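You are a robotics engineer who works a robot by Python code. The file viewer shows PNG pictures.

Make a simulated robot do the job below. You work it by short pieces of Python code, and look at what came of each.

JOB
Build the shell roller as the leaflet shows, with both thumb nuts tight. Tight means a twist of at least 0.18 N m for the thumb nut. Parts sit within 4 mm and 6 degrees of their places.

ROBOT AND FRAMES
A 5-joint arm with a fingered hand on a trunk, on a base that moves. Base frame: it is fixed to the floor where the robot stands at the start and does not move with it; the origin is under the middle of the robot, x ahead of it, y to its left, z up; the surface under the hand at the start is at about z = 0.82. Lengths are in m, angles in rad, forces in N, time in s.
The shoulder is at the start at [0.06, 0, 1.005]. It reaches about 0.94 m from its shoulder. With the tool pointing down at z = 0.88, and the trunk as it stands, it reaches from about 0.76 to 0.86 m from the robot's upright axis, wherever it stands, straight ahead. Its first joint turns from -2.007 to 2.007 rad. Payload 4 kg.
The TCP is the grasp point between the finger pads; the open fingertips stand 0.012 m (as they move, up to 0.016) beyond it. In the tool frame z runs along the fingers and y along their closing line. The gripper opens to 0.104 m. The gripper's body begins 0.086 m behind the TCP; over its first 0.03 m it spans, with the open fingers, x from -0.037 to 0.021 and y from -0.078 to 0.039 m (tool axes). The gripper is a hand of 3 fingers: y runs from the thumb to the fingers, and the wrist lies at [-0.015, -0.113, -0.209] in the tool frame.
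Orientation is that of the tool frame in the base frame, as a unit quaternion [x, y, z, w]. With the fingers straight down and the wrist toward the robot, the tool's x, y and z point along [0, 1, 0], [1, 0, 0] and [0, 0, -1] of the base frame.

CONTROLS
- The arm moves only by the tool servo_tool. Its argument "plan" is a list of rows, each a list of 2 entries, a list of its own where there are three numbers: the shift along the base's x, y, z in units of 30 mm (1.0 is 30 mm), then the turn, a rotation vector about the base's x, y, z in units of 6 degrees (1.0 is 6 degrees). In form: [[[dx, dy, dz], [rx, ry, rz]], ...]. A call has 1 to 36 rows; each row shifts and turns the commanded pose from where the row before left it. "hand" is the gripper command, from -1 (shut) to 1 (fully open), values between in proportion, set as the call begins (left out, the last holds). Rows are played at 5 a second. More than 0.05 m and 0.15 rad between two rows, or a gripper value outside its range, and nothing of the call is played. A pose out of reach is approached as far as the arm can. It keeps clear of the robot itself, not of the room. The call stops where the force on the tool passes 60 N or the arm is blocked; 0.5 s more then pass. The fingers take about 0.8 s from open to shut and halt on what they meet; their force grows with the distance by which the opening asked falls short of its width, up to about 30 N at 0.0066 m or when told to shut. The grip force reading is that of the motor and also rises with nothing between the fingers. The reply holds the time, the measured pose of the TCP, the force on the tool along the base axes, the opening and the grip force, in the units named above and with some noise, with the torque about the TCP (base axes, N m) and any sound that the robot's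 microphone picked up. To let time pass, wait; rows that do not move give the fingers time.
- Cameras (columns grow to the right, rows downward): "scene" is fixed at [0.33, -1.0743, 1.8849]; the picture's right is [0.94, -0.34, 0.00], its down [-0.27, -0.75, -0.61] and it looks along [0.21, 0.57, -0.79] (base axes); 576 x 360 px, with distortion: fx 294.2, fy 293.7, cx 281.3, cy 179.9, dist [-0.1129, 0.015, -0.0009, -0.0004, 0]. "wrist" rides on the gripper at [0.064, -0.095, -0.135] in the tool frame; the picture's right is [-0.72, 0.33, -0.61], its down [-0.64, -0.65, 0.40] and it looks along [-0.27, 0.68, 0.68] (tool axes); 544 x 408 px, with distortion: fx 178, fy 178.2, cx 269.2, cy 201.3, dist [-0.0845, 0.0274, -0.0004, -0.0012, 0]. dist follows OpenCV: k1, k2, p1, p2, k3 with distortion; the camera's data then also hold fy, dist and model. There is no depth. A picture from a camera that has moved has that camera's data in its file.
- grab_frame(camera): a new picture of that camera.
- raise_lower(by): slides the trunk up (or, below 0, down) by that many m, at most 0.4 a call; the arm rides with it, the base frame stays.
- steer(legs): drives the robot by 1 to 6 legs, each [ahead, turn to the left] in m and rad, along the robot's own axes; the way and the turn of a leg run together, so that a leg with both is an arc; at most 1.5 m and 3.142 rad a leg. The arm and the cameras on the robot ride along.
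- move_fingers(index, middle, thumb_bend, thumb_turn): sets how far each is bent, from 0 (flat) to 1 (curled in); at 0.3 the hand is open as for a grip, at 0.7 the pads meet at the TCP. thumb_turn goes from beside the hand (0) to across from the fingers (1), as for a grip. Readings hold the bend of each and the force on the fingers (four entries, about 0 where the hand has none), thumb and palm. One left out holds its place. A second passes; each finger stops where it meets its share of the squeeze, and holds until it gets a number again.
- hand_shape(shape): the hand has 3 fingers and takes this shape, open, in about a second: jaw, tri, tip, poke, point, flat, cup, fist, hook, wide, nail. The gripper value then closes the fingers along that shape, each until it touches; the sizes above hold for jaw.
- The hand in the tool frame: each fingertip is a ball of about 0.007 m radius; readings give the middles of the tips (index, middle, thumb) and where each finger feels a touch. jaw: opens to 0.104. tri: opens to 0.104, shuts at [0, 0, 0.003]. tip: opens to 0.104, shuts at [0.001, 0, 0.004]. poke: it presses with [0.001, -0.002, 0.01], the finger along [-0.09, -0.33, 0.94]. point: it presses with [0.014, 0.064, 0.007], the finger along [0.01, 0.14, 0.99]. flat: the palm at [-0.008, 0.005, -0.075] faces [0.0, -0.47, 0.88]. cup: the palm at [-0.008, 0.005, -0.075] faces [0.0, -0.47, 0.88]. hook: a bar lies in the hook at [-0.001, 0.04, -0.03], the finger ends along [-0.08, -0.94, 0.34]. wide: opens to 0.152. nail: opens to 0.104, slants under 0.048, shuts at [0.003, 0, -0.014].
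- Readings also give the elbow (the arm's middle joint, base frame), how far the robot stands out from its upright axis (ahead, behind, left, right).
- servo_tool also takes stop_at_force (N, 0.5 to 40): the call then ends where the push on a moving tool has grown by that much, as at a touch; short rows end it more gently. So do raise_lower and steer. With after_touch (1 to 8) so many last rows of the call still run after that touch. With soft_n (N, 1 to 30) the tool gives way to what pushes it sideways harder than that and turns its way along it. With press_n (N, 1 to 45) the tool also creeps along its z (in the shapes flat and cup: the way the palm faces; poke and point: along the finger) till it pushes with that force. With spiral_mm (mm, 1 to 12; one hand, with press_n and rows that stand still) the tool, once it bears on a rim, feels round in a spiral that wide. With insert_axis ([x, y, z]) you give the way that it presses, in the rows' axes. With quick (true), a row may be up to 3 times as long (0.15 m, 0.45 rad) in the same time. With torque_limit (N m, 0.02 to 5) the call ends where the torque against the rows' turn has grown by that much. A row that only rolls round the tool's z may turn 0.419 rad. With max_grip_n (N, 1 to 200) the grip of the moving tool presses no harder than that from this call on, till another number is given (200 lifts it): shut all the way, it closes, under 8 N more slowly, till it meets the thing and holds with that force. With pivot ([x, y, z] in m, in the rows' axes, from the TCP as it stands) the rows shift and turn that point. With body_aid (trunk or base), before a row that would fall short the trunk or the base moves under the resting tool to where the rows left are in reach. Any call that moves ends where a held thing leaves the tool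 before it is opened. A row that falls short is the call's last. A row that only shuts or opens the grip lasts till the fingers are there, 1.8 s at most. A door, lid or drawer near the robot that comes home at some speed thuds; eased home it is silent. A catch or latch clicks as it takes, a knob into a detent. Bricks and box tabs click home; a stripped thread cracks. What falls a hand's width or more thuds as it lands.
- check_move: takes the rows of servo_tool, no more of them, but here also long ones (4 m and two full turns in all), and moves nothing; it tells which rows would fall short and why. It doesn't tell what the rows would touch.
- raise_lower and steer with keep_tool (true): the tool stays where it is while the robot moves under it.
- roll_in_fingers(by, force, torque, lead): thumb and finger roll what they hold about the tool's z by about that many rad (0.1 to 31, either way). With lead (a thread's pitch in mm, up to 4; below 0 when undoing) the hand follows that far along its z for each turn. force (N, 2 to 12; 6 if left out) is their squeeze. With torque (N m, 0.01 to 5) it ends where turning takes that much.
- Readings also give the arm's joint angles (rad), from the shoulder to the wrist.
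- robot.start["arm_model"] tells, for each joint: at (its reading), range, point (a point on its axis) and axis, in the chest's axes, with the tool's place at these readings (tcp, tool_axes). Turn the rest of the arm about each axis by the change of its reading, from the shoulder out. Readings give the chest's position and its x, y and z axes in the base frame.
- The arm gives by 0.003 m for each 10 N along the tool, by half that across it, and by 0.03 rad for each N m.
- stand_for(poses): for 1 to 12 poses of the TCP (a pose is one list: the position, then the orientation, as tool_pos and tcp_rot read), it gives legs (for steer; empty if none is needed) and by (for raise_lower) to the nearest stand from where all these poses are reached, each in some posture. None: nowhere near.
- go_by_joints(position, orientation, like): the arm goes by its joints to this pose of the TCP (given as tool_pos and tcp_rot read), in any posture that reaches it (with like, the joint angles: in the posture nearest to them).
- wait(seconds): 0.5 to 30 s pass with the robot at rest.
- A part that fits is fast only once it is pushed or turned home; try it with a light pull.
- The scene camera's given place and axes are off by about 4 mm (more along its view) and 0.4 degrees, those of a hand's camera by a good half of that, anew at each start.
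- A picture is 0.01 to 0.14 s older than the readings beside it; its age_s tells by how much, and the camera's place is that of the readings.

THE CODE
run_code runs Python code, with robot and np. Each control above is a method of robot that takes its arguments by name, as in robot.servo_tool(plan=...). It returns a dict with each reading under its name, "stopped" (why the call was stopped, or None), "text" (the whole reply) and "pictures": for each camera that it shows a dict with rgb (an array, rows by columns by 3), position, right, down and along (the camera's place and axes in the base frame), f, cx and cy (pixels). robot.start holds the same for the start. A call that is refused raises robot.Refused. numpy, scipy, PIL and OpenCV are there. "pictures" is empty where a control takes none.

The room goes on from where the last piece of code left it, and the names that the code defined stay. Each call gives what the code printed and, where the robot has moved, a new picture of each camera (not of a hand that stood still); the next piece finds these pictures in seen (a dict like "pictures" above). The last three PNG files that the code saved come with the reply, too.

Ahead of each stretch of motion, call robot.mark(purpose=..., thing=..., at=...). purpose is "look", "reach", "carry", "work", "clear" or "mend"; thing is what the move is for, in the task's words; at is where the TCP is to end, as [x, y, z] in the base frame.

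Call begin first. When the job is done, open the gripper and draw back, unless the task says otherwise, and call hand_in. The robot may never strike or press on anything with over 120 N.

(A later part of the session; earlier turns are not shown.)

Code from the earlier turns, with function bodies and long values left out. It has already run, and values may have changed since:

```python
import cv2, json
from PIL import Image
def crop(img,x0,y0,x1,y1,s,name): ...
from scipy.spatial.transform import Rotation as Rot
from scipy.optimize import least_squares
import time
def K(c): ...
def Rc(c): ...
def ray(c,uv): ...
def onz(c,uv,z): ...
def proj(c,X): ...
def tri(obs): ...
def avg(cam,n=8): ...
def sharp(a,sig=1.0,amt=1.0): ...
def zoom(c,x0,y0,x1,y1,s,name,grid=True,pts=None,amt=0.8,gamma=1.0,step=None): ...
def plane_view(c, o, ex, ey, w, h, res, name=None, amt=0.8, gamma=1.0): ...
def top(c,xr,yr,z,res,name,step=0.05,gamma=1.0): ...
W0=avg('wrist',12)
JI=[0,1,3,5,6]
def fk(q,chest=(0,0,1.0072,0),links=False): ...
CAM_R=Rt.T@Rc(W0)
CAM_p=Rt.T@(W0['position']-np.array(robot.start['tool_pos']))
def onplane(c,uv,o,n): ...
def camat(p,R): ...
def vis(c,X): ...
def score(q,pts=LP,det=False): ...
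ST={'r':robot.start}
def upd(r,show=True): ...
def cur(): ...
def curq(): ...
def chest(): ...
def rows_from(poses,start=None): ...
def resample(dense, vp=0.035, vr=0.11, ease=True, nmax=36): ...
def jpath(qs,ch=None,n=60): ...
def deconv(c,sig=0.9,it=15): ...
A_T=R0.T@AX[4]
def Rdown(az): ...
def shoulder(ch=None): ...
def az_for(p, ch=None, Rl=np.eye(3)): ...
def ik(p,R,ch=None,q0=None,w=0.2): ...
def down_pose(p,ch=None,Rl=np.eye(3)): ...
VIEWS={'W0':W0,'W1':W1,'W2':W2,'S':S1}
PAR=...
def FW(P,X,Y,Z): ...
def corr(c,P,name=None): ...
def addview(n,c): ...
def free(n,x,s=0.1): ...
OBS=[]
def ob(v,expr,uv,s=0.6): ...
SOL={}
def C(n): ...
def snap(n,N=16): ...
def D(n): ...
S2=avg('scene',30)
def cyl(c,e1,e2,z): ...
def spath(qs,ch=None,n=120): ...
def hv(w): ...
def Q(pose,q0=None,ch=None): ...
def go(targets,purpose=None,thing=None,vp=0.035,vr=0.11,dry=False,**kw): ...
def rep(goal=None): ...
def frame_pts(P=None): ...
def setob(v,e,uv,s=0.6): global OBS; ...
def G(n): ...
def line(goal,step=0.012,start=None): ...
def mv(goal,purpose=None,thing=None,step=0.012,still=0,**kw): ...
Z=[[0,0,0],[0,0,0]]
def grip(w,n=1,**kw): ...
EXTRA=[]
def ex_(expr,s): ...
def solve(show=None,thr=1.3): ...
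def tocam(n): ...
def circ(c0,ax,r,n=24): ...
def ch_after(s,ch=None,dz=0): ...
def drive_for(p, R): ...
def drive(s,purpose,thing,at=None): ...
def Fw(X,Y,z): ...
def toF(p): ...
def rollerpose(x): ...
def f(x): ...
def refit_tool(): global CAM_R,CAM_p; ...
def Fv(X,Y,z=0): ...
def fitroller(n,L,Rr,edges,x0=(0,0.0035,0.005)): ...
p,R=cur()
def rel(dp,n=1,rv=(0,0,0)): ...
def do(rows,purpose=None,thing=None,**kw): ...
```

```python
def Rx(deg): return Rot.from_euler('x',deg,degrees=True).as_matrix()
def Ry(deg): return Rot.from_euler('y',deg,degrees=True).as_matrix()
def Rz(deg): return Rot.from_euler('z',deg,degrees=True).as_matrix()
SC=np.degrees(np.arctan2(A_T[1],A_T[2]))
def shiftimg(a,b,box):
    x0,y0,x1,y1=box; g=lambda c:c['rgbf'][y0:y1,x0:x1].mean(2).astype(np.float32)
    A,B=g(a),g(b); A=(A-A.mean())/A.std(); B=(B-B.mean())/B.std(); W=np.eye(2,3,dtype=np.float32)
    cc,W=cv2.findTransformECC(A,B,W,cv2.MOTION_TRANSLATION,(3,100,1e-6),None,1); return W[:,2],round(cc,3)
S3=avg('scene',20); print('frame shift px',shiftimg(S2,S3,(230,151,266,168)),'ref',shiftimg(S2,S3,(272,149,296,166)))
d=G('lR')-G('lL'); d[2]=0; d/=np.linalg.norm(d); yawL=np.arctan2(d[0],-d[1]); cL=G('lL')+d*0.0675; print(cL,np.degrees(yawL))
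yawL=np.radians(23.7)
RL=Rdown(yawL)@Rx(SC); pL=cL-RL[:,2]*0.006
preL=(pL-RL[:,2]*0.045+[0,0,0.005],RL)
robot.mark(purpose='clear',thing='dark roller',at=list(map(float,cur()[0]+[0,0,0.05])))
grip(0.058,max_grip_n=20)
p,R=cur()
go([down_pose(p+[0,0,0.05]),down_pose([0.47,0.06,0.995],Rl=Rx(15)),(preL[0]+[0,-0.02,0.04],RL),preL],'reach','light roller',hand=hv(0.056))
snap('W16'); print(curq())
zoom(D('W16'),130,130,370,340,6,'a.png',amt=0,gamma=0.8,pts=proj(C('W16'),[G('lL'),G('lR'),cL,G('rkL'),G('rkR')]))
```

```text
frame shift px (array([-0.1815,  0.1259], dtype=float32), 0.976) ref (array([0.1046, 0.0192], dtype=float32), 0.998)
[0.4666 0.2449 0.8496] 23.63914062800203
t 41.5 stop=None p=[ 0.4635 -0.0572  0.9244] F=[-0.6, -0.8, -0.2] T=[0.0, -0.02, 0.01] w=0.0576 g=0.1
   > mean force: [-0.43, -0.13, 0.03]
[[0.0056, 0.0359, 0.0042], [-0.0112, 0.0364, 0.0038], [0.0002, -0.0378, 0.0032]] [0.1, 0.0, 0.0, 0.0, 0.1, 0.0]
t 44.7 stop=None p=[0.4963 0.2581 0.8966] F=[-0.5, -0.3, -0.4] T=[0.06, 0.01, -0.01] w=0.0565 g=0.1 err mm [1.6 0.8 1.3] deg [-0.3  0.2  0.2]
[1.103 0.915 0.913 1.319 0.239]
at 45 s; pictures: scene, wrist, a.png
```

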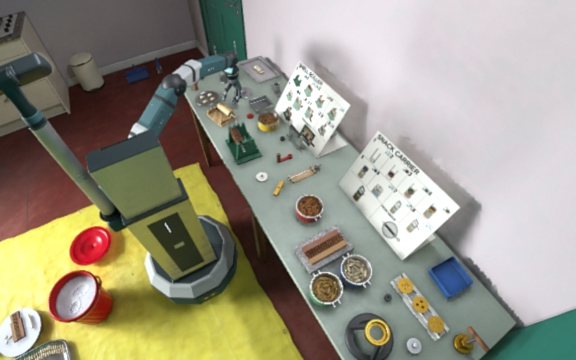

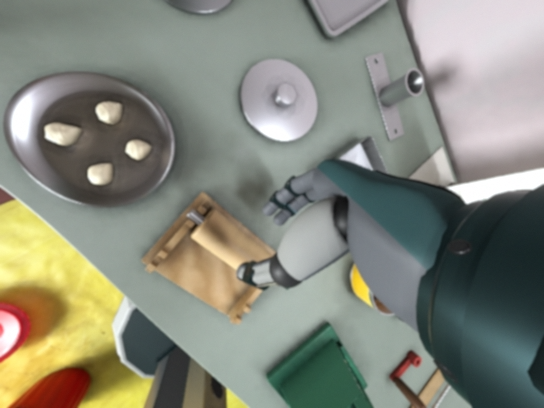

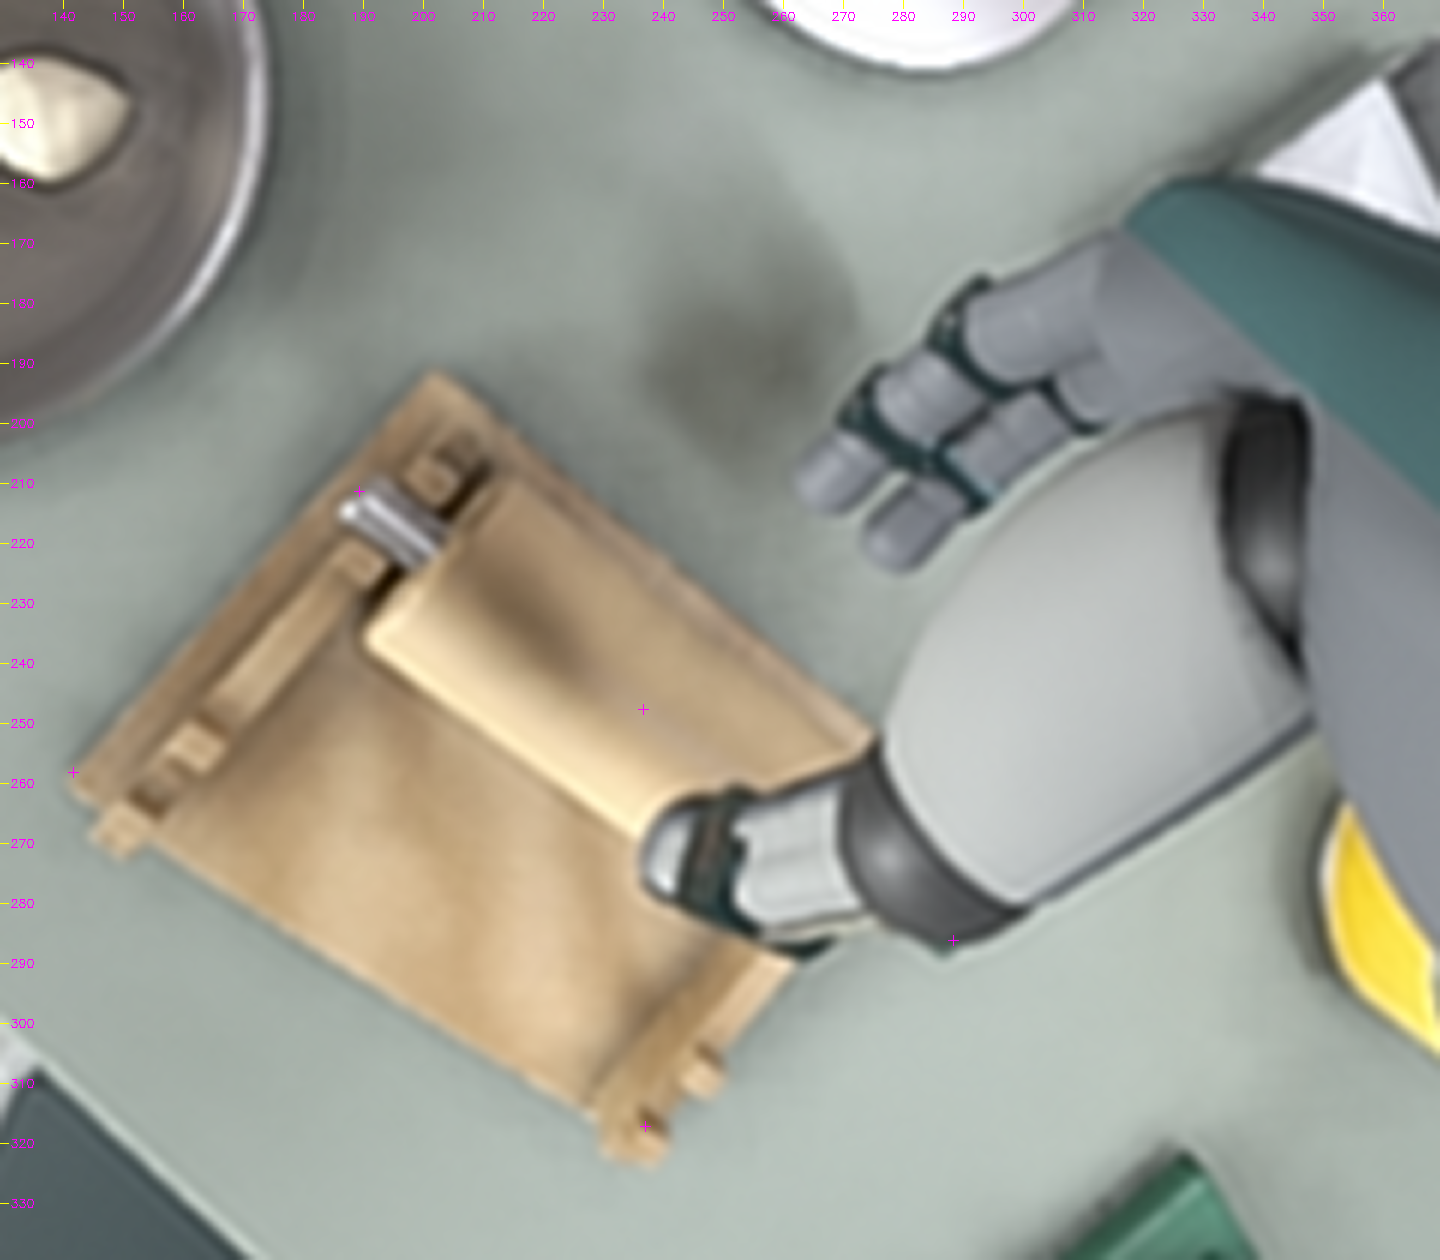

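```python
ob('W16','G("rkL")',(140.3,259.3)); ob('W16','G("lL")',(189.3,211.8))
solve(['l','rk'])
d=G('lR')-G('lL'); d[2]=0; d/=np.linalg.norm(d); cL=G('lL')+d*0.0675; print(cL)
pL=cL-RL[:,2]*0.0055
r=mv((pL,RL),'reach','light roller',step=0.008,stop_at_force=6,hand=hv(0.052))
if not r['stopped']: grip(None,max_grip_n=20)
snap('W17'); zoom(D('W17'),150,130,370,330,6,'a.png',amt=0)
zoom(D('W16'),340,40,440,150,10,'b.png',amt=0)
```

```text
rms 0.43 extra [-0.7  0.2  0.2  0.2]
   W2 F(Xb,-Yi,tb) [-1.3 -0.7]
   W4 F(-Xt,Yi,H) [-1.2 -0.8]
   W4 F(-Xs+ws/2,Yo,Hb) [ 0.1 -1.9]
fx=0.4892(0.8), fy=-0.0557(0.6), yaw=0.1152(2.1), zt=0.8238(2.6), Yi=0.0542(0.2), Yo=0.0678(0.2), H=0.1046(2.5), Xs=0.0216(0.2), Hs=0.1352(2.6), hx=-0.0001(0.5), hrx=0.0057(1.9), hy=0.0010(0.5), hry=-0.0007(1.6), hz=0.0054(0.9), hrz=-0.0030(1.2), rkL_x=0.3597(0.7), rkL_y=0.2786(0.5), rkL_z=0.8231(1.1), rkR_x=0.4207(1.3), rkR_y=0.1416(1.1), rkR_z=0.8200(2.4), lL_x=0.4393(0.7), lL_y=0.3066(0.6), lL_z=0.8500(0.9), lR_x=0.5023(1.4), lR_y=0.1630(1.2), lR_z=0.8499(1.0), Hb=0.0831(2.6)
[0.4664 0.2448 0.85  ]
t 47.2 stop=None p=[0.4676 0.2462 0.8561] F=[1.3, 0.4, 2.1] T=[0.06, -0.06, -0.01] w=0.0514 g=0.1 err mm [-1.9  0.1  1.8] deg [ 0.1 -0.3 -0.3]
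   > touch: [[0.0097, 0.0341, 0.0119], -, -]
t 49.3 stop=None p=[0.468  0.2469 0.854 ] F=[0.2, 0.5, 2.2] T=[-0.01, 0.03, 0.0] w=0.0331 g=19.9
   > mean force: [-0.08, -0.18, 0.83]
   > touch: [[0.0065, 0.0205, 0.0054], [-0.0105, 0.0197, 0.0053], [-0.0003, -0.0204, 0.004]]
[[0.0058, 0.0238, 0.0042], [-0.0112, 0.0244, 0.004], [0.0001, -0.0245, 0.0022]] [11.5, 6.4, 0.1, 0.1, 19.8, 0.0]
at 49 s; pictures: scene, wrist, a.png, b.png
```

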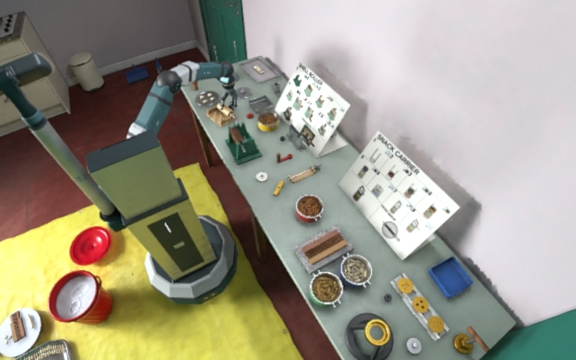

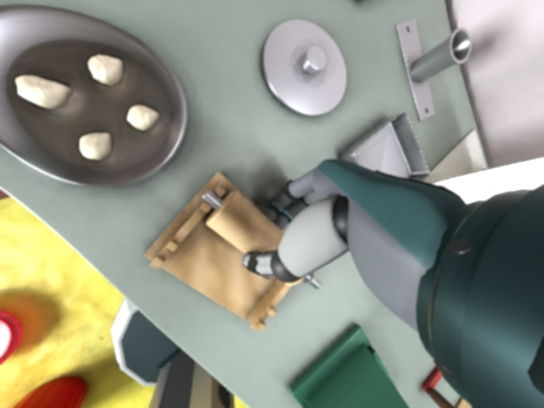

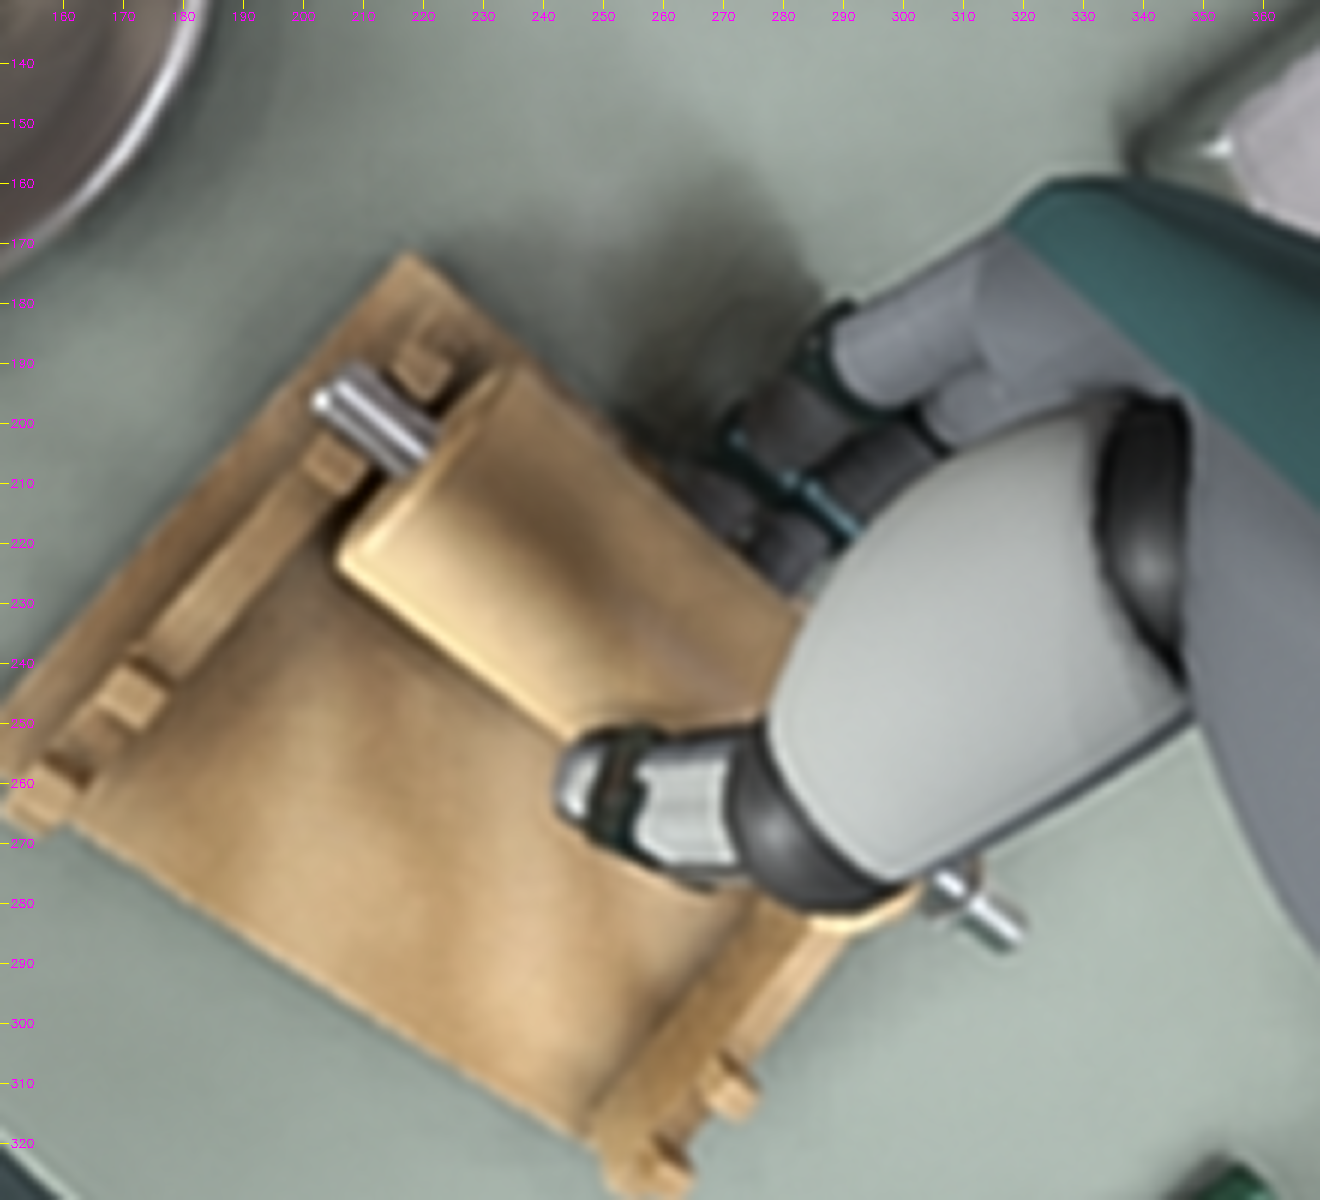

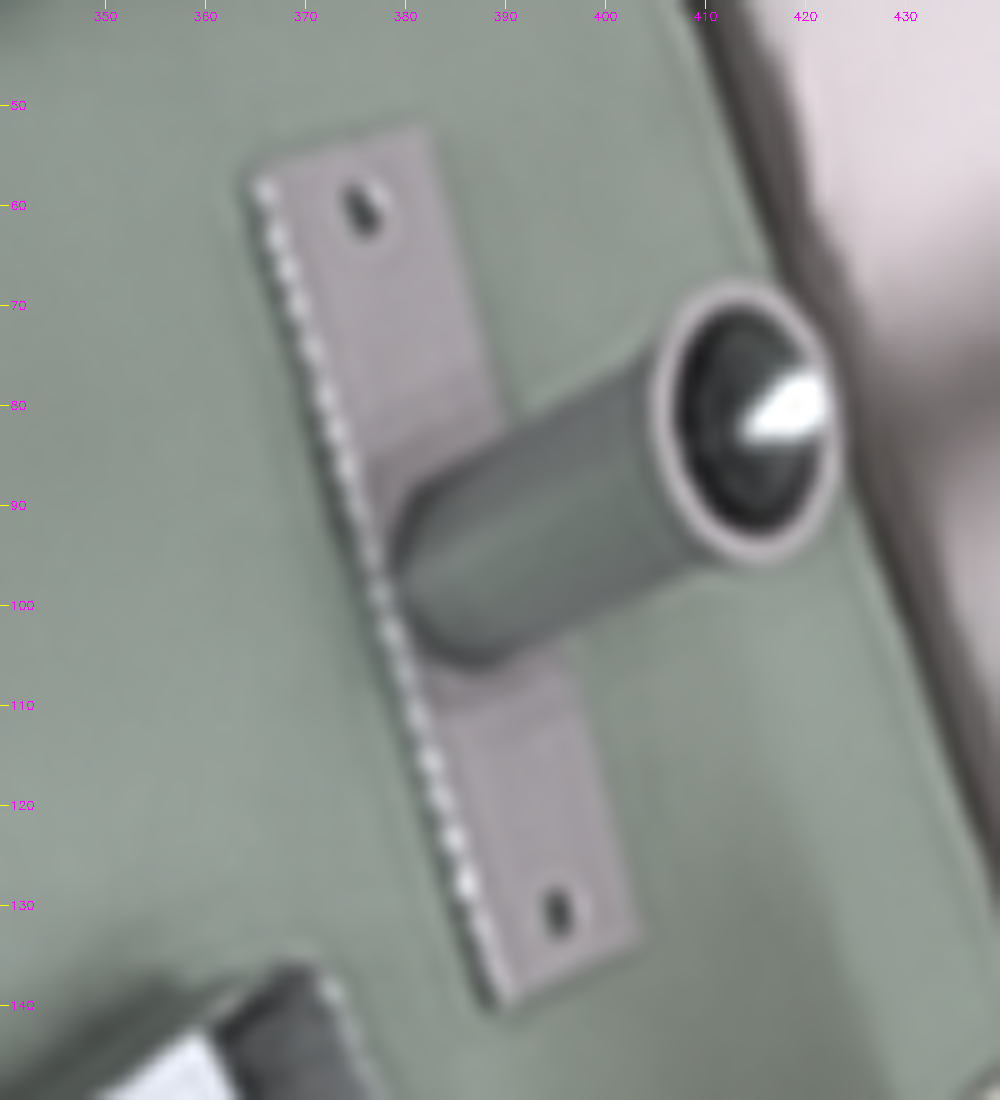

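```python
p,R=cur()
RF=Rdown(SOL['yaw'])@Rx(SC)
ax=Fw(SOL['Xs']-0.0015,0.0008,0.975); pg=ax-RF[:,2]*0.006
go([(p+[0,0,0.03],RL),(np.array([0.485,0.16,0.99]),Rdown(np.radians(17))@Rx(SC)),(pg+[0,0.03,0.025],RF),(pg,RF)],'carry','light roller',vp=0.03)
print(curq(),ST['r']['fingertips'])
snap('W18'); zoom(D('W18'),130,120,370,340,6,'a.png',amt=0,gamma=0.7,pts=proj(C('W18'),frame_pts()))
```

```text
t 52.7 stop=None p=[ 0.5101 -0.0561  0.9778] F=[0.1, -0.2, -1.9] T=[0.01, -0.02, -0.02] w=0.0327 g=19.8 err mm [-2.6 -3.9 -2. ] deg [ 0.   0.1 -0.1]
   > touch: [[0.0049, 0.0202, 0.0052], [-0.0109, 0.0193, 0.005], [-0.0001, -0.0189, 0.0038]]
[1.632 0.447 1.466 1.232 0.016] [[0.0058, 0.0238, 0.0042], [-0.0112, 0.0244, 0.004], [0.0001, -0.0245, 0.0022]]
at 53 s; pictures: scene, wrist, a.png
```

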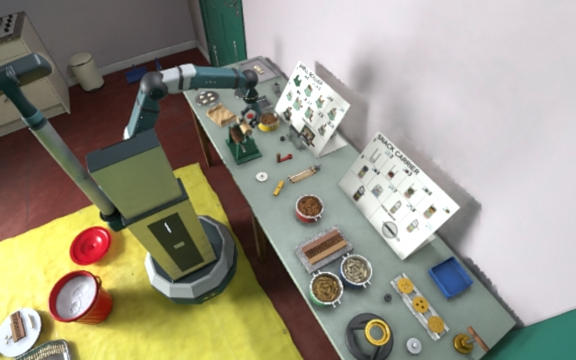

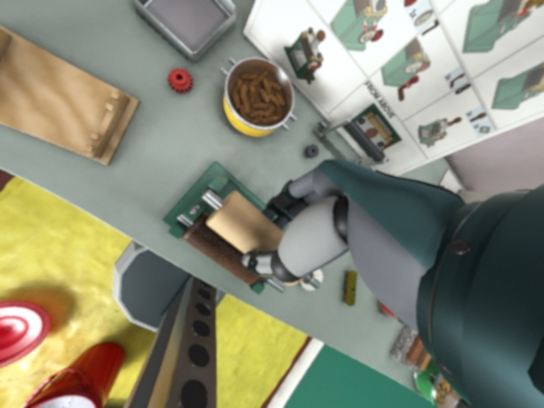

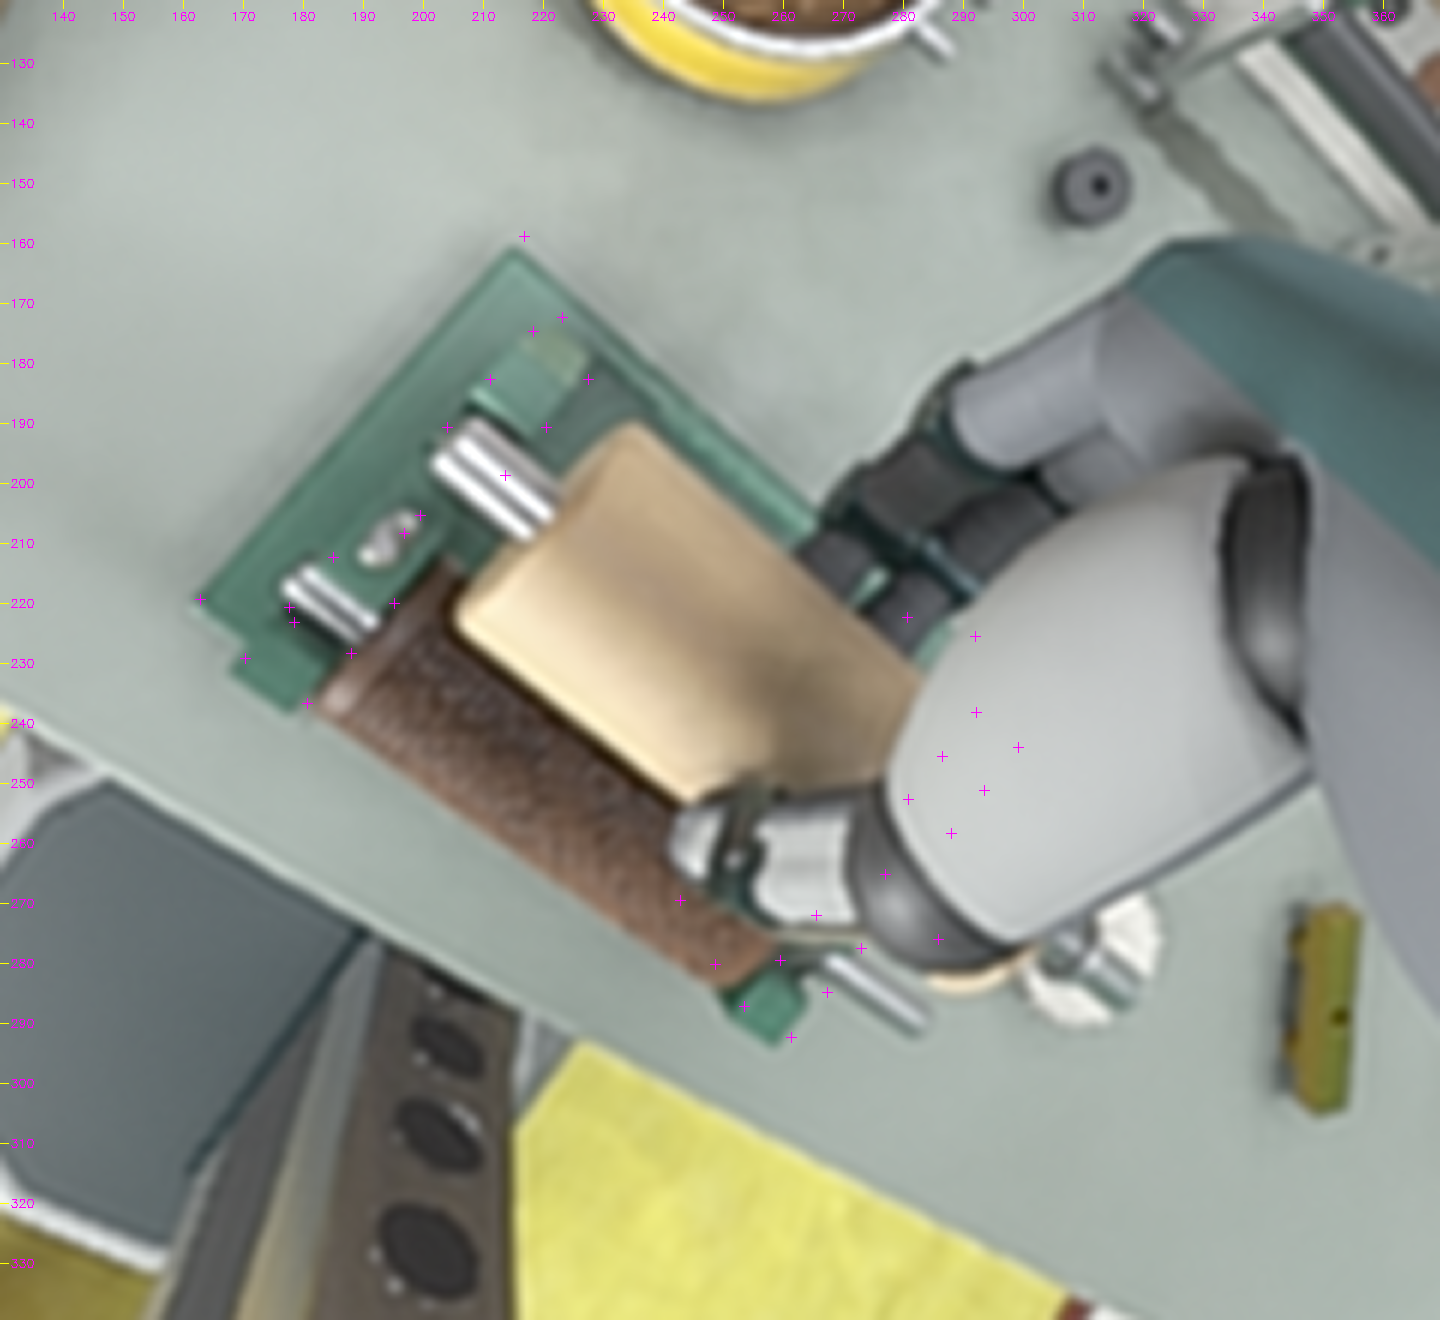

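```python
print('n1',proj(C('W18'),G('n1')),'obs (312.2,150.3)')
print('n1 W15',proj(C('W15'),G('n1')),'obs (285,176.2)','wg',proj(C('W15'),G('wg')),'obs (324,303.7)')
print('rkR',proj(C('W18'),G('rkR')))
S4=avg('scene',30); print('frame shift px',shiftimg(S2,S4,(230,151,266,168)),shiftimg(S2,S4,(220,136,232,150)),'ref',shiftimg(S2,S4,(272,149,296,166)))
L=[robot.grab_frame(camera='wrist')['pictures']['wrist'] for i in range(4)]
for l in L: print(l['position'],l['along'])
print(VIEWS['W18']['tp'],cur()[0],fk(curq(),chest())[0])
a=np.concatenate([cv2.resize(s['rgbf'][115:175,215:275],None,fx=11,fy=11,interpolation=cv2.INTER_CUBIC) for s in (S2,S4)],1); Image.fromarray(np.clip(a,0,255).astype(np.uint8)).save('a.png')
zoom(D('W18'),60,40,220,180,8,'b.png',amt=0,pts=proj(C('W18'),[G('rkR')]))
```

```text
n1 [[314.4041 148.9131]] obs (312.2,150.3)
n1 W15 [[285.4327 176.696 ]] obs (285,176.2) wg [[324.1115 303.7731]] obs (324,303.7)
rkR [[110.2957 161.6704]]
frame shift px (array([-0.0736,  0.1729], dtype=float32), 0.974) (array([0.3938, 0.0982], dtype=float32), 0.973) ref (array([0.103 , 0.0144], dtype=float32), 0.998)
[0.5077 0.0091 1.1429] [ 0.1628 -0.2524 -0.9538]
[0.5077 0.0091 1.1429] [ 0.1628 -0.2524 -0.9538]
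[0.5077 0.0091 1.1429] [ 0.1628 -0.2524 -0.9538]
[0.5077 0.0091 1.1429] [ 0.1628 -0.2524 -0.9538]
[ 0.5085 -0.055   0.9776] [ 0.5101 -0.0561  0.9778] [ 0.5101 -0.0557  0.9766]
at 53 s; pictures: a.png, b.png
```

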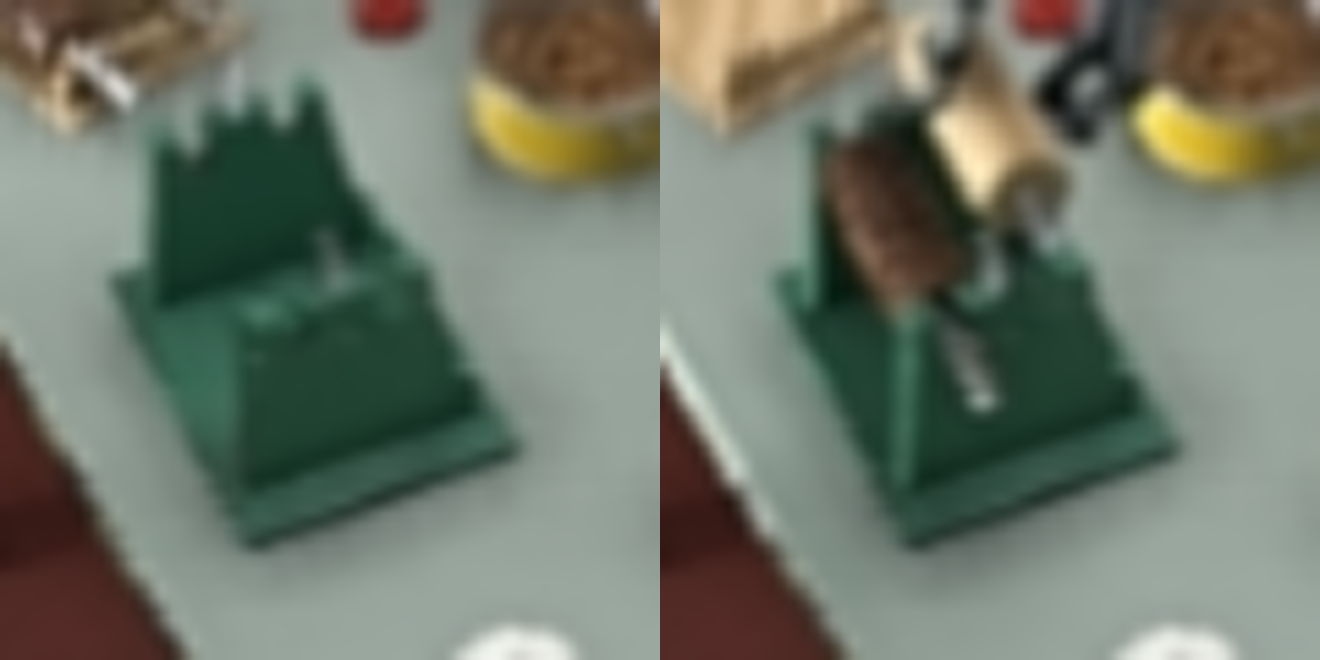

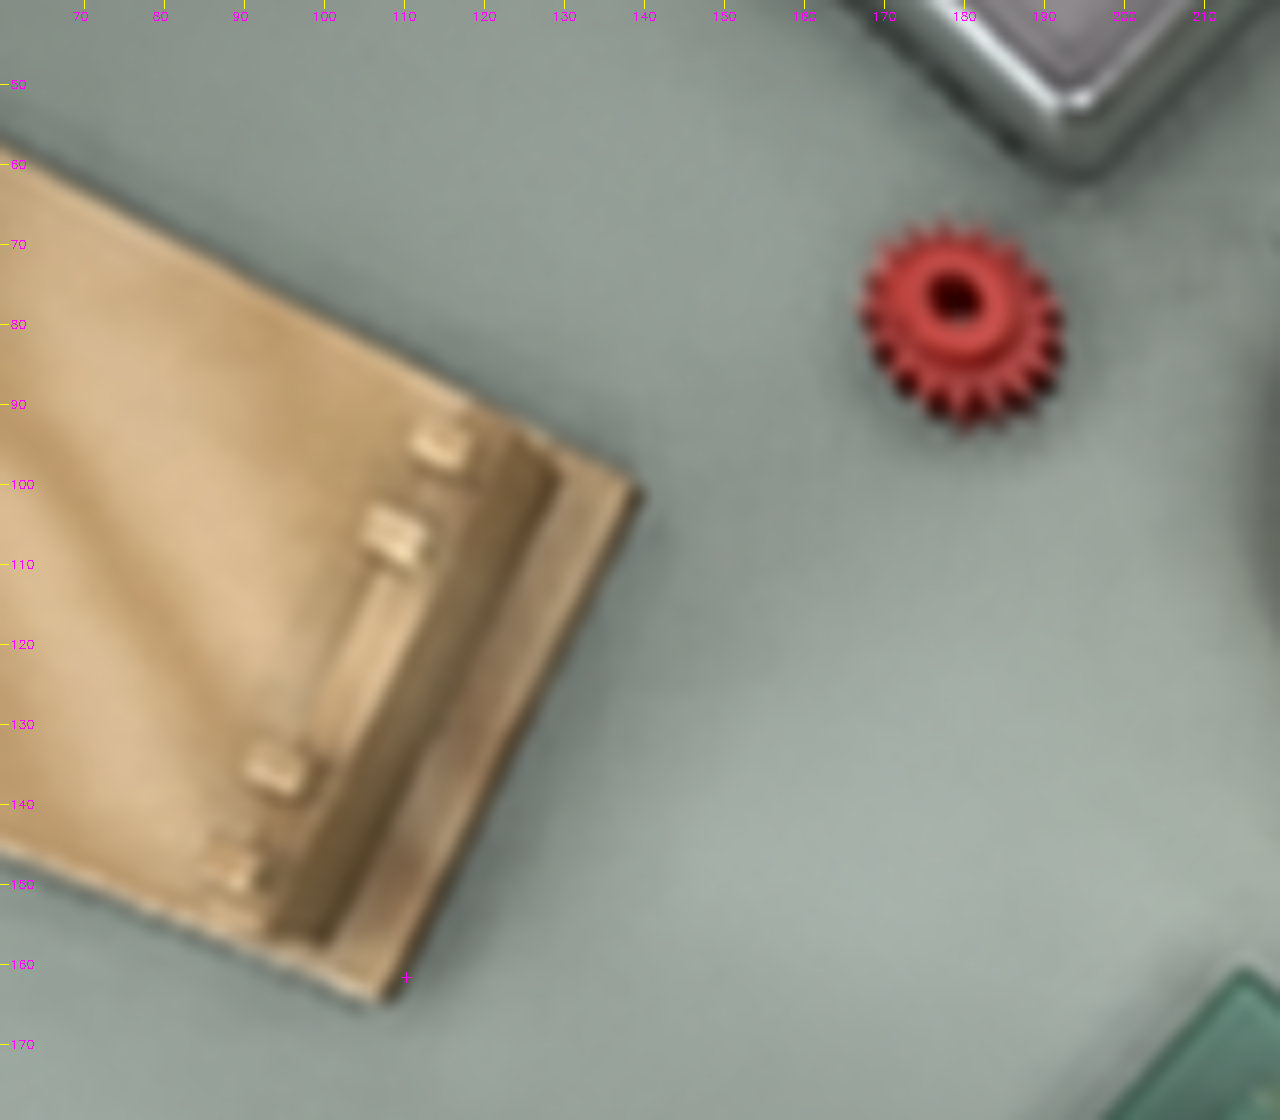

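```python
def addview(n,c):
    VIEWS[n]=c
    for k in 'xyz': PAR[n+k]=(0,.0009); PAR[n+'r'+k]=(0,.004)
for n in VIEWS:
    if n[0]=='W': addview(n,VIEWS[n])
# fingertips are fixed to the camera: give them the per-view correction too
def Tc(P,v,a):
    V=VIEWS[v]; dR=Rot.from_rotvec([P.get(v+'r'+k,0) for k in 'xyz']).as_matrix(); dp=np.array([P.get(v+k,0) for k in 'xyz'])
    R=dR@V['tR']; return V['tp']+dp+R@np.array(a)
def corr(c,P,name=None):
    d=dict(c)
    if c['f']>250:
        R=Rc(c); pos=np.array(c['position'])+R@np.array([P['s'+k] for k in 'xyz']); R=R@Rot.from_rotvec([P['sr'+k] for k in 'xyz']).as_matrix()
    else:
        tp,tR=tpose(name,P) if name else (c['tp'],c['tR'])
        pos=tp+tR@(CAM_p+CAM_R@np.array([P['h'+k] for k in 'xyz'])); R=tR@CAM_R@Rot.from_rotvec([P['hr'+k] for k in 'xyz']).as_matrix()
    d.update(position=pos,right=R[:,0],down=R[:,1],along=R[:,2]); return d
def tpose(v,P=None):
    P=P or SOL; V=VIEWS[v]
    return V['tp']+np.array([P.get(v+k,0) for k in 'xyz']),Rot.from_rotvec([P.get(v+'r'+k,0) for k in 'xyz']).as_matrix()@V['tR']
def tocam(n=None):
    d=dict(W0); R=CAM_R@Rot.from_rotvec([SOL['hr'+k] for k in 'xyz']).as_matrix()
    d.update(position=CAM_p+CAM_R@np.array([SOL['h'+k] for k in 'xyz']),right=R[:,0],down=R[:,1],along=R[:,2])
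    if n: d['rgbf']=D(n)['rgbf']
    return d
def solve(show=None,thr=1.4,only=None):
    used=set(o[0] for o in OBS)
    allk=[k for k in PAR if not (k[0]=='W' and k.rstrip('rxyz') not in used)]
    ks=allk if only is None else [k for k in allk if k.rstrip('rxyz') in only or k in only or k[:-2] in only]
    fixed={k:SOL.get(k,PAR[k][0]) for k in allk}
    m=np.array([PAR[k][0] for k in ks],float); s=np.array([PAR[k][1] for k in ks],float)
    x0=(np.array([fixed[k] for k in ks])-m)/s
    OB=OBS if only is None else [o for o in OBS if o[0] in only or any('"%s"'%n in o[1] for n in only)]
    idx={v:[i for i,o in enumerate(OB) if o[0]==v] for v in set(o[0] for o in OB)}; UV=np.array([o[3] for o in OB]); SG=np.array([o[4] for o in OB])[:,None]
    def res(x,det=False):
        P=dict(fixed); P.update(zip(ks,m+x*s)); env=dict(P); env['F']=lambda X,Y,Z:FW(P,X,Y,Z); env['G']=lambda n:np.array([P[n+'_'+k] for k in 'xyz']); env['np']=np
        env['T']=lambda v,a:Tc(P,v,a); env['Ti']=lambda v,a:tpose(v,P)[1].T@(np.array(a)-tpose(v,P)[0])
        out=np.zeros((len(OB),2))
        for v,ii in idx.items(): out[ii]=proj(corr(VIEWS[v],P,v),[eval(OB[i][2],env) for i in ii])
        out-=UV; ee=np.array([eval(e[1],env)/e[2] for e in EXTRA])
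        if det: return out,ee
        o=(out/SG).ravel(); o=np.sign(o)*np.sqrt(2*4*(np.sqrt(1+o*o/4)-1))
        return np.r_[o,ee,x]
    r=least_squares(res,x0,ftol=1e-4); SOL.update(zip(ks,m+r.x*s)); sd=np.sqrt(np.diag(np.linalg.inv(r.jac.T@r.jac)))*s
    e,ee=res(r.x,True); print('rms %.2f'%np.sqrt((e**2).mean()),'extra',ee.round(1))
    for o,x in zip(OB,e):
        if np.linalg.norm(x)>thr: print('  ',o[0],o[1],x.round(1))
    base=('fx','fy','yaw','zt','H','Hs','Hb','Xs','Yi','Yo','hx','hy','hz','hrx','hry','hrz')
    print(', '.join('%s=%.4f(%.1f)'%(k,SOL[k],1000*d) for k,d in zip(ks,sd) if k in base or only or (show and k.startswith(tuple(show)))))
# best prior for each view: mean of the camera's and the tool's readings
def prior_pose(v):
    R1=Rc(v)@CAM_R.T; p1=v['position']-R1@CAM_p
    if 'st' not in v: return p1,R1
    st=v['st']; R2=Rot.from_quat(st['tcp_rot']).as_matrix(); p2=np.array(st['tool_pos'])
    return 0.3*p1+0.7*p2,Rot.from_matrix([R1,R2]).mean().as_matrix()
for n,v in VIEWS.items():
    if n[0]=='W' and 'st' in v:
        st=v['st']; R2=Rot.from_quat(st['tcp_rot']).as_matrix(); a=st['chest axes'][0]
        pf,Rf=fk(np.array(st['joint angles'])[JI],list(st['chest position'])+[np.arctan2(a[1],a[0])])
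        print(n,'cam-tool',((v['position']-R2@CAM_p-st['tool_pos'])*1000).round(1),np.degrees(Rot.from_matrix(Rc(v)@CAM_R.T@R2.T).as_rotvec()).round(2),'fk-tool',((pf-st['tool_pos'])*1000).round(1),np.degrees(Rot.from_matrix(Rf@R2.T).as_rotvec()).round(2))
    if n[0]=='W': v['tp'],v['tR']=prior_pose(v)
def snap(n,N=16):
    c=avg('wrist',N); c['st']=ST['r']; c['tp'],c['tR']=prior_pose(c); c['d']=deconv(c,1.0,15)['rgbf']; addview(n,c)
    for k in 'xyz': SOL[n+k]=0; SOL[n+'r'+k]=0
    return c
for e,uv in [('F(Lx,Ly,tb)',(215,160.7)),('F(-Lx,Ly,tb)',(161.7,220.3)),('F(-Xt,Yo,H)',(167.5,231.2)),('F(-Xt,Yi,H)',(178.3,238.5)),('F(-Xt,-Yo,H)',(258.7,294.2)),('F(-Xt,-Yi,H)',(250.2,287.8)),('F(-Xs-ws/2,-Yo,H)',(264.2,286.2)),('F(Xt,Yo,H)',(215.3,176.7)),('F(Xt,Yi,H)',(224.5,184.8)),('F(0,(Yi+Yo)/2,Hs)',(193,211)),('G("n1")',(312.2,150.3)),('G("rkR")',(107,164.3))]: setob('W18',e,uv)
for e,uv in [('F(Lx,Ly,tb)',(207.2,173.2)),('F(-Lx,Ly,tb)',(138.8,236.5)),('F(-Xb,Yo,tb)',(162.3,242)),('F(-Xt,Yo,H)',(199,197)),('F(-Xt,Yi,H)',(212,208)),('F(-Xt,-Yo,H)',(310,287.5)),('F(-Xt,-Yi,H)',(301.5,281)),('F(-Xb,-Yi,tb)',(243,299)),('F(0,(Yi+Yo)/2,Hs)',(246.3,157.5)),('F(0,(Yi+Yo)/2,H)',(229.8,176.3)),('G("n1")',(285,176.2)),('G("wg")',(324,303.7))]: setob('W15',e,uv)
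ex_('rkL_z-0.826',0.0012); ex_('rkR_z-0.826',0.0012)
t0=time.time(); solve(['n1','wg','W18','W15']); print(time.time()-t0)
```

```text
W3 cam-tool [-0.8 -0.7  0. ] [-0.04  0.07  0.07] fk-tool [-0.7 -1.4 -2.8] [-0.06  0.    0.03]
W4 cam-tool [-1.3 -0.1  0.7] [-0.03  0.05  0.09] fk-tool [-0.8 -0.7 -1.2] [-0.02  0.03  0.05]
W5 cam-tool [-0.4  1.  -0.4] [-0.03 -0.09 -0.01] fk-tool [ 0.5  0.4 -1.1] [-0.05 -0.14  0.04]
W6 cam-tool [ 0.  -0.4 -0.1] [ 0.   -0.06 -0.06] fk-tool [ 0.3  0.3 -2.1] [-0.   -0.02 -0.04]
W7 cam-tool [ 0.7 -0.4  0.7] [-0.07  0.06 -0.05] fk-tool [ 1.1 -0.5 -1.4] [-0.   -0.02 -0.07]
W8 cam-tool [ 1.3 -0.5 -0.4] [ 0.04  0.05 -0.  ] fk-tool [ 0.4  0.  -1.5] [-0.09  0.04  0.04]
W9 cam-tool [-0.1 -0.8 -0.6] [ 0.02 -0.05 -0.04] fk-tool [ 0.1 -0.7 -2.8] [ 0.    0.04 -0.05]
W10 cam-tool [-1.4 -0.7 -0.5] [-0.04 -0.04 -0.17] fk-tool [-0.4 -0.4 -1.6] [-0.01 -0.04 -0.05]
W11 cam-tool [-0.8 -0.   0.3] [ 0.03 -0.05 -0.01] fk-tool [ 0.8 -0.5 -1.9] [ 0.   -0.01 -0.03]
W12 cam-tool [ 1.8  0.9 -0.3] [ 0.2  -0.15 -0.18] fk-tool [ 1.1  0.2 -2.8] [ 0.07  0.07 -0.16]
W13 cam-tool [-1.2 -0.3 -1.3] [-0.01 -0.09 -0.02] fk-tool [-0.4 -0.2 -1.5] [ 0.01 -0.03 -0.06]
W14 cam-tool [ 0.6  0.4 -0.4] [ 0.01  0.03 -0.1 ] fk-tool [ 1.2  0.9 -1.8] [ 0.05  0.03 -0.1 ]
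W15 cam-tool [ 0.6  0.3 -0.3] [ 0.04  0.04 -0.09] fk-tool [ 1.1  0.8 -1.8] [ 0.05  0.03 -0.05]
W16 cam-tool [-1.4  0.1 -1.1] [0.14 0.08 0.01] fk-tool [-0.2  0.2 -2.8] [ 0.11  0.05 -0.05]
W17 cam-tool [-0.4 -0.  -0.3] [ 0.06  0.02 -0.07] fk-tool [-0.3 -0.8 -1.6] [-0.    0.07 -0.07]
W18 cam-tool [-1.2  1.2 -0.3] [-0.06  0.12 -0.1 ] fk-tool [ 0.   0.4 -1.2] [-0.06  0.09 -0.14]
rms 0.41 extra [-1.2  0.1  0.1  0.2 -0.7 -0.9]
   W2 F(Xb,-Yi,tb) [-1.3 -0.8]
   W4 F(-Xs+ws/2,Yo,Hb) [ 0.1 -1.9]
fx=0.4870(0.7), fy=-0.0548(0.6), yaw=0.1130(2.4), zt=0.8250(2.6), Yi=0.0540(0.2), Yo=0.0676(0.2), H=0.1054(2.5), Xs=0.0215(0.2), Hs=0.1358(2.5), hx=0.0003(0.5), hrx=0.0034(2.2), hy=0.0003(0.5), hry=-0.0013(2.0), hz=0.0033(0.9), hrz=-0.0016(1.9), n1_x=0.6929(1.7), n1_y=-0.0593(1.0), n1_z=0.8332(1.7), Hb=0.0840(2.6), wg_x=0.5219(2.0), wg_y=-0.2580(2.8), wg_z=0.8348(3.0), W15x=0.0007(0.5), W15rx=0.0009(2.7), W15y=0.0002(0.4), W15ry=-0.0001(2.9), W15z=-0.0001(0.5), W15rz=-0.0013(2.5), W18x=0.0007(0.6), W18rx=0.0026(3.1), W18y=0.0000(0.5), W18ry=0.0012(3.1), W18z=0.0009(0.7), W18rz=-0.0012(2.6)
0.9484765529632568
at 53 s; pictures: none, as the robot has not moved
```

```python
def addview(n,c):
    VIEWS[n]=c
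    for k in 'xyz': PAR[n+k]=(0,.0006); PAR[n+'r'+k]=(0,.0014)
for n in VIEWS:
    if n[0]=='W': addview(n,VIEWS[n])
ob('W17','G("lL")',(206.3,193)); ob('W17','G("lR")',(318,285.7))
solve(['n1','wg','l','d'])
ct=tocam('W18'); tp,tR=tpose('W18'); tp7,tR7=tpose('W17')
aL=tR7.T@(G('lL')-tp7); aR=tR7.T@(G('lR')-tp7); print('in hand at grasp',aL,aR,np.linalg.norm(aL-aR))
e=np.array([onplane(ct,uv,[0,0,(aL[2]+aR[2])/2],np.array([0,0,1.]))[0] for uv in [(205,192.5),(317.5,285.7)]]); print('now',e)
print('frame coords',toF(tp+np.array([aL,aR])@tR.T),toF(tp+e@tR.T))
print('dark ends',toF(onplane(C('W18'),[(178.3,215.5),(283,290.5)],Fw(-SOL['Xs'],0,0),Fv(1,0))),toF(onz(C('W18'),[(178.3,215.5),(283,290.5)],0.918)))
print('dark ends W15',toF(onplane(C('W15'),[(202.5,191),(323,289)],Fw(-SOL['Xs'],0,0),Fv(1,0))))
dd=(aR-aL)/np.linalg.norm(aR-aL)
pts=np.r_[circ(aL,dd,0.0045,10),circ(aL+dd*0.017,dd,0.02),circ(aR,dd,0.004,8),circ(aL+dd*0.121,dd,0.02),circ(aL+dd*0.139,dd,0.007,10)]
zoom(D('W18'),160,160,340,310,8,'a.png',amt=0,gamma=0.7,pts=np.r_[proj(ct,pts),proj(C('W18'),frame_pts())])
```

```text
rms 0.42 extra [-1.2  0.1 -0.2  0.5 -1.  -1.1]
   W2 F(Xb,-Yi,tb) [-1.4 -0.9]
   W4 F(-Xs+ws/2,Yo,Hb) [ 0.1 -1.9]
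fx=0.4870(0.6), fy=-0.0549(0.5), yaw=0.1135(1.9), zt=0.8251(2.5), Yi=0.0540(0.2), Yo=0.0676(0.2), H=0.1056(2.5), Xs=0.0215(0.2), Hs=0.1360(2.5), hx=0.0003(0.5), hrx=0.0036(1.8), hy=0.0004(0.5), hry=-0.0009(1.5), hz=0.0033(0.7), hrz=-0.0021(1.3), n1_x=0.6928(1.5), n1_y=-0.0593(0.9), n1_z=0.8336(1.5), dL_x=0.3824(0.6), dL_y=0.2822(0.6), dL_z=0.8510(0.8), lL_x=0.4395(0.6), lL_y=0.3067(0.6), lL_z=0.8509(0.8), dR_x=0.4508(1.0), dR_y=0.1217(1.0), dR_z=0.8509(0.9), lR_x=0.5002(0.9), lR_y=0.1623(1.0), lR_z=0.8512(0.9), Hb=0.0842(2.6), wg_x=0.5219(1.8), wg_y=-0.2578(2.6), wg_z=0.8354(2.8)
in hand at grasp [0.0658 0.0002 0.0036] [-0.0908 -0.0016  0.0044] 0.15662749512518911
now [[ 0.0668  0.0004  0.004 ]
 [-0.0895 -0.0027  0.004 ]]
frame coords [[ 0.021   0.0624  0.9754]
 [ 0.0188 -0.0942  0.9758]] [[ 0.0209  0.0634  0.975 ]
 [ 0.0182 -0.0929  0.9768]]
dark ends [[-0.0215  0.0703  0.9204]
 [-0.0215 -0.1041  0.9163]] [[-0.022   0.0705  0.918 ]
 [-0.0211 -0.1029  0.918 ]]
dark ends W15 [[-0.0215  0.0699  0.9141]
 [-0.0215 -0.1024  0.917 ]]
at 53 s; pictures: a.png
```

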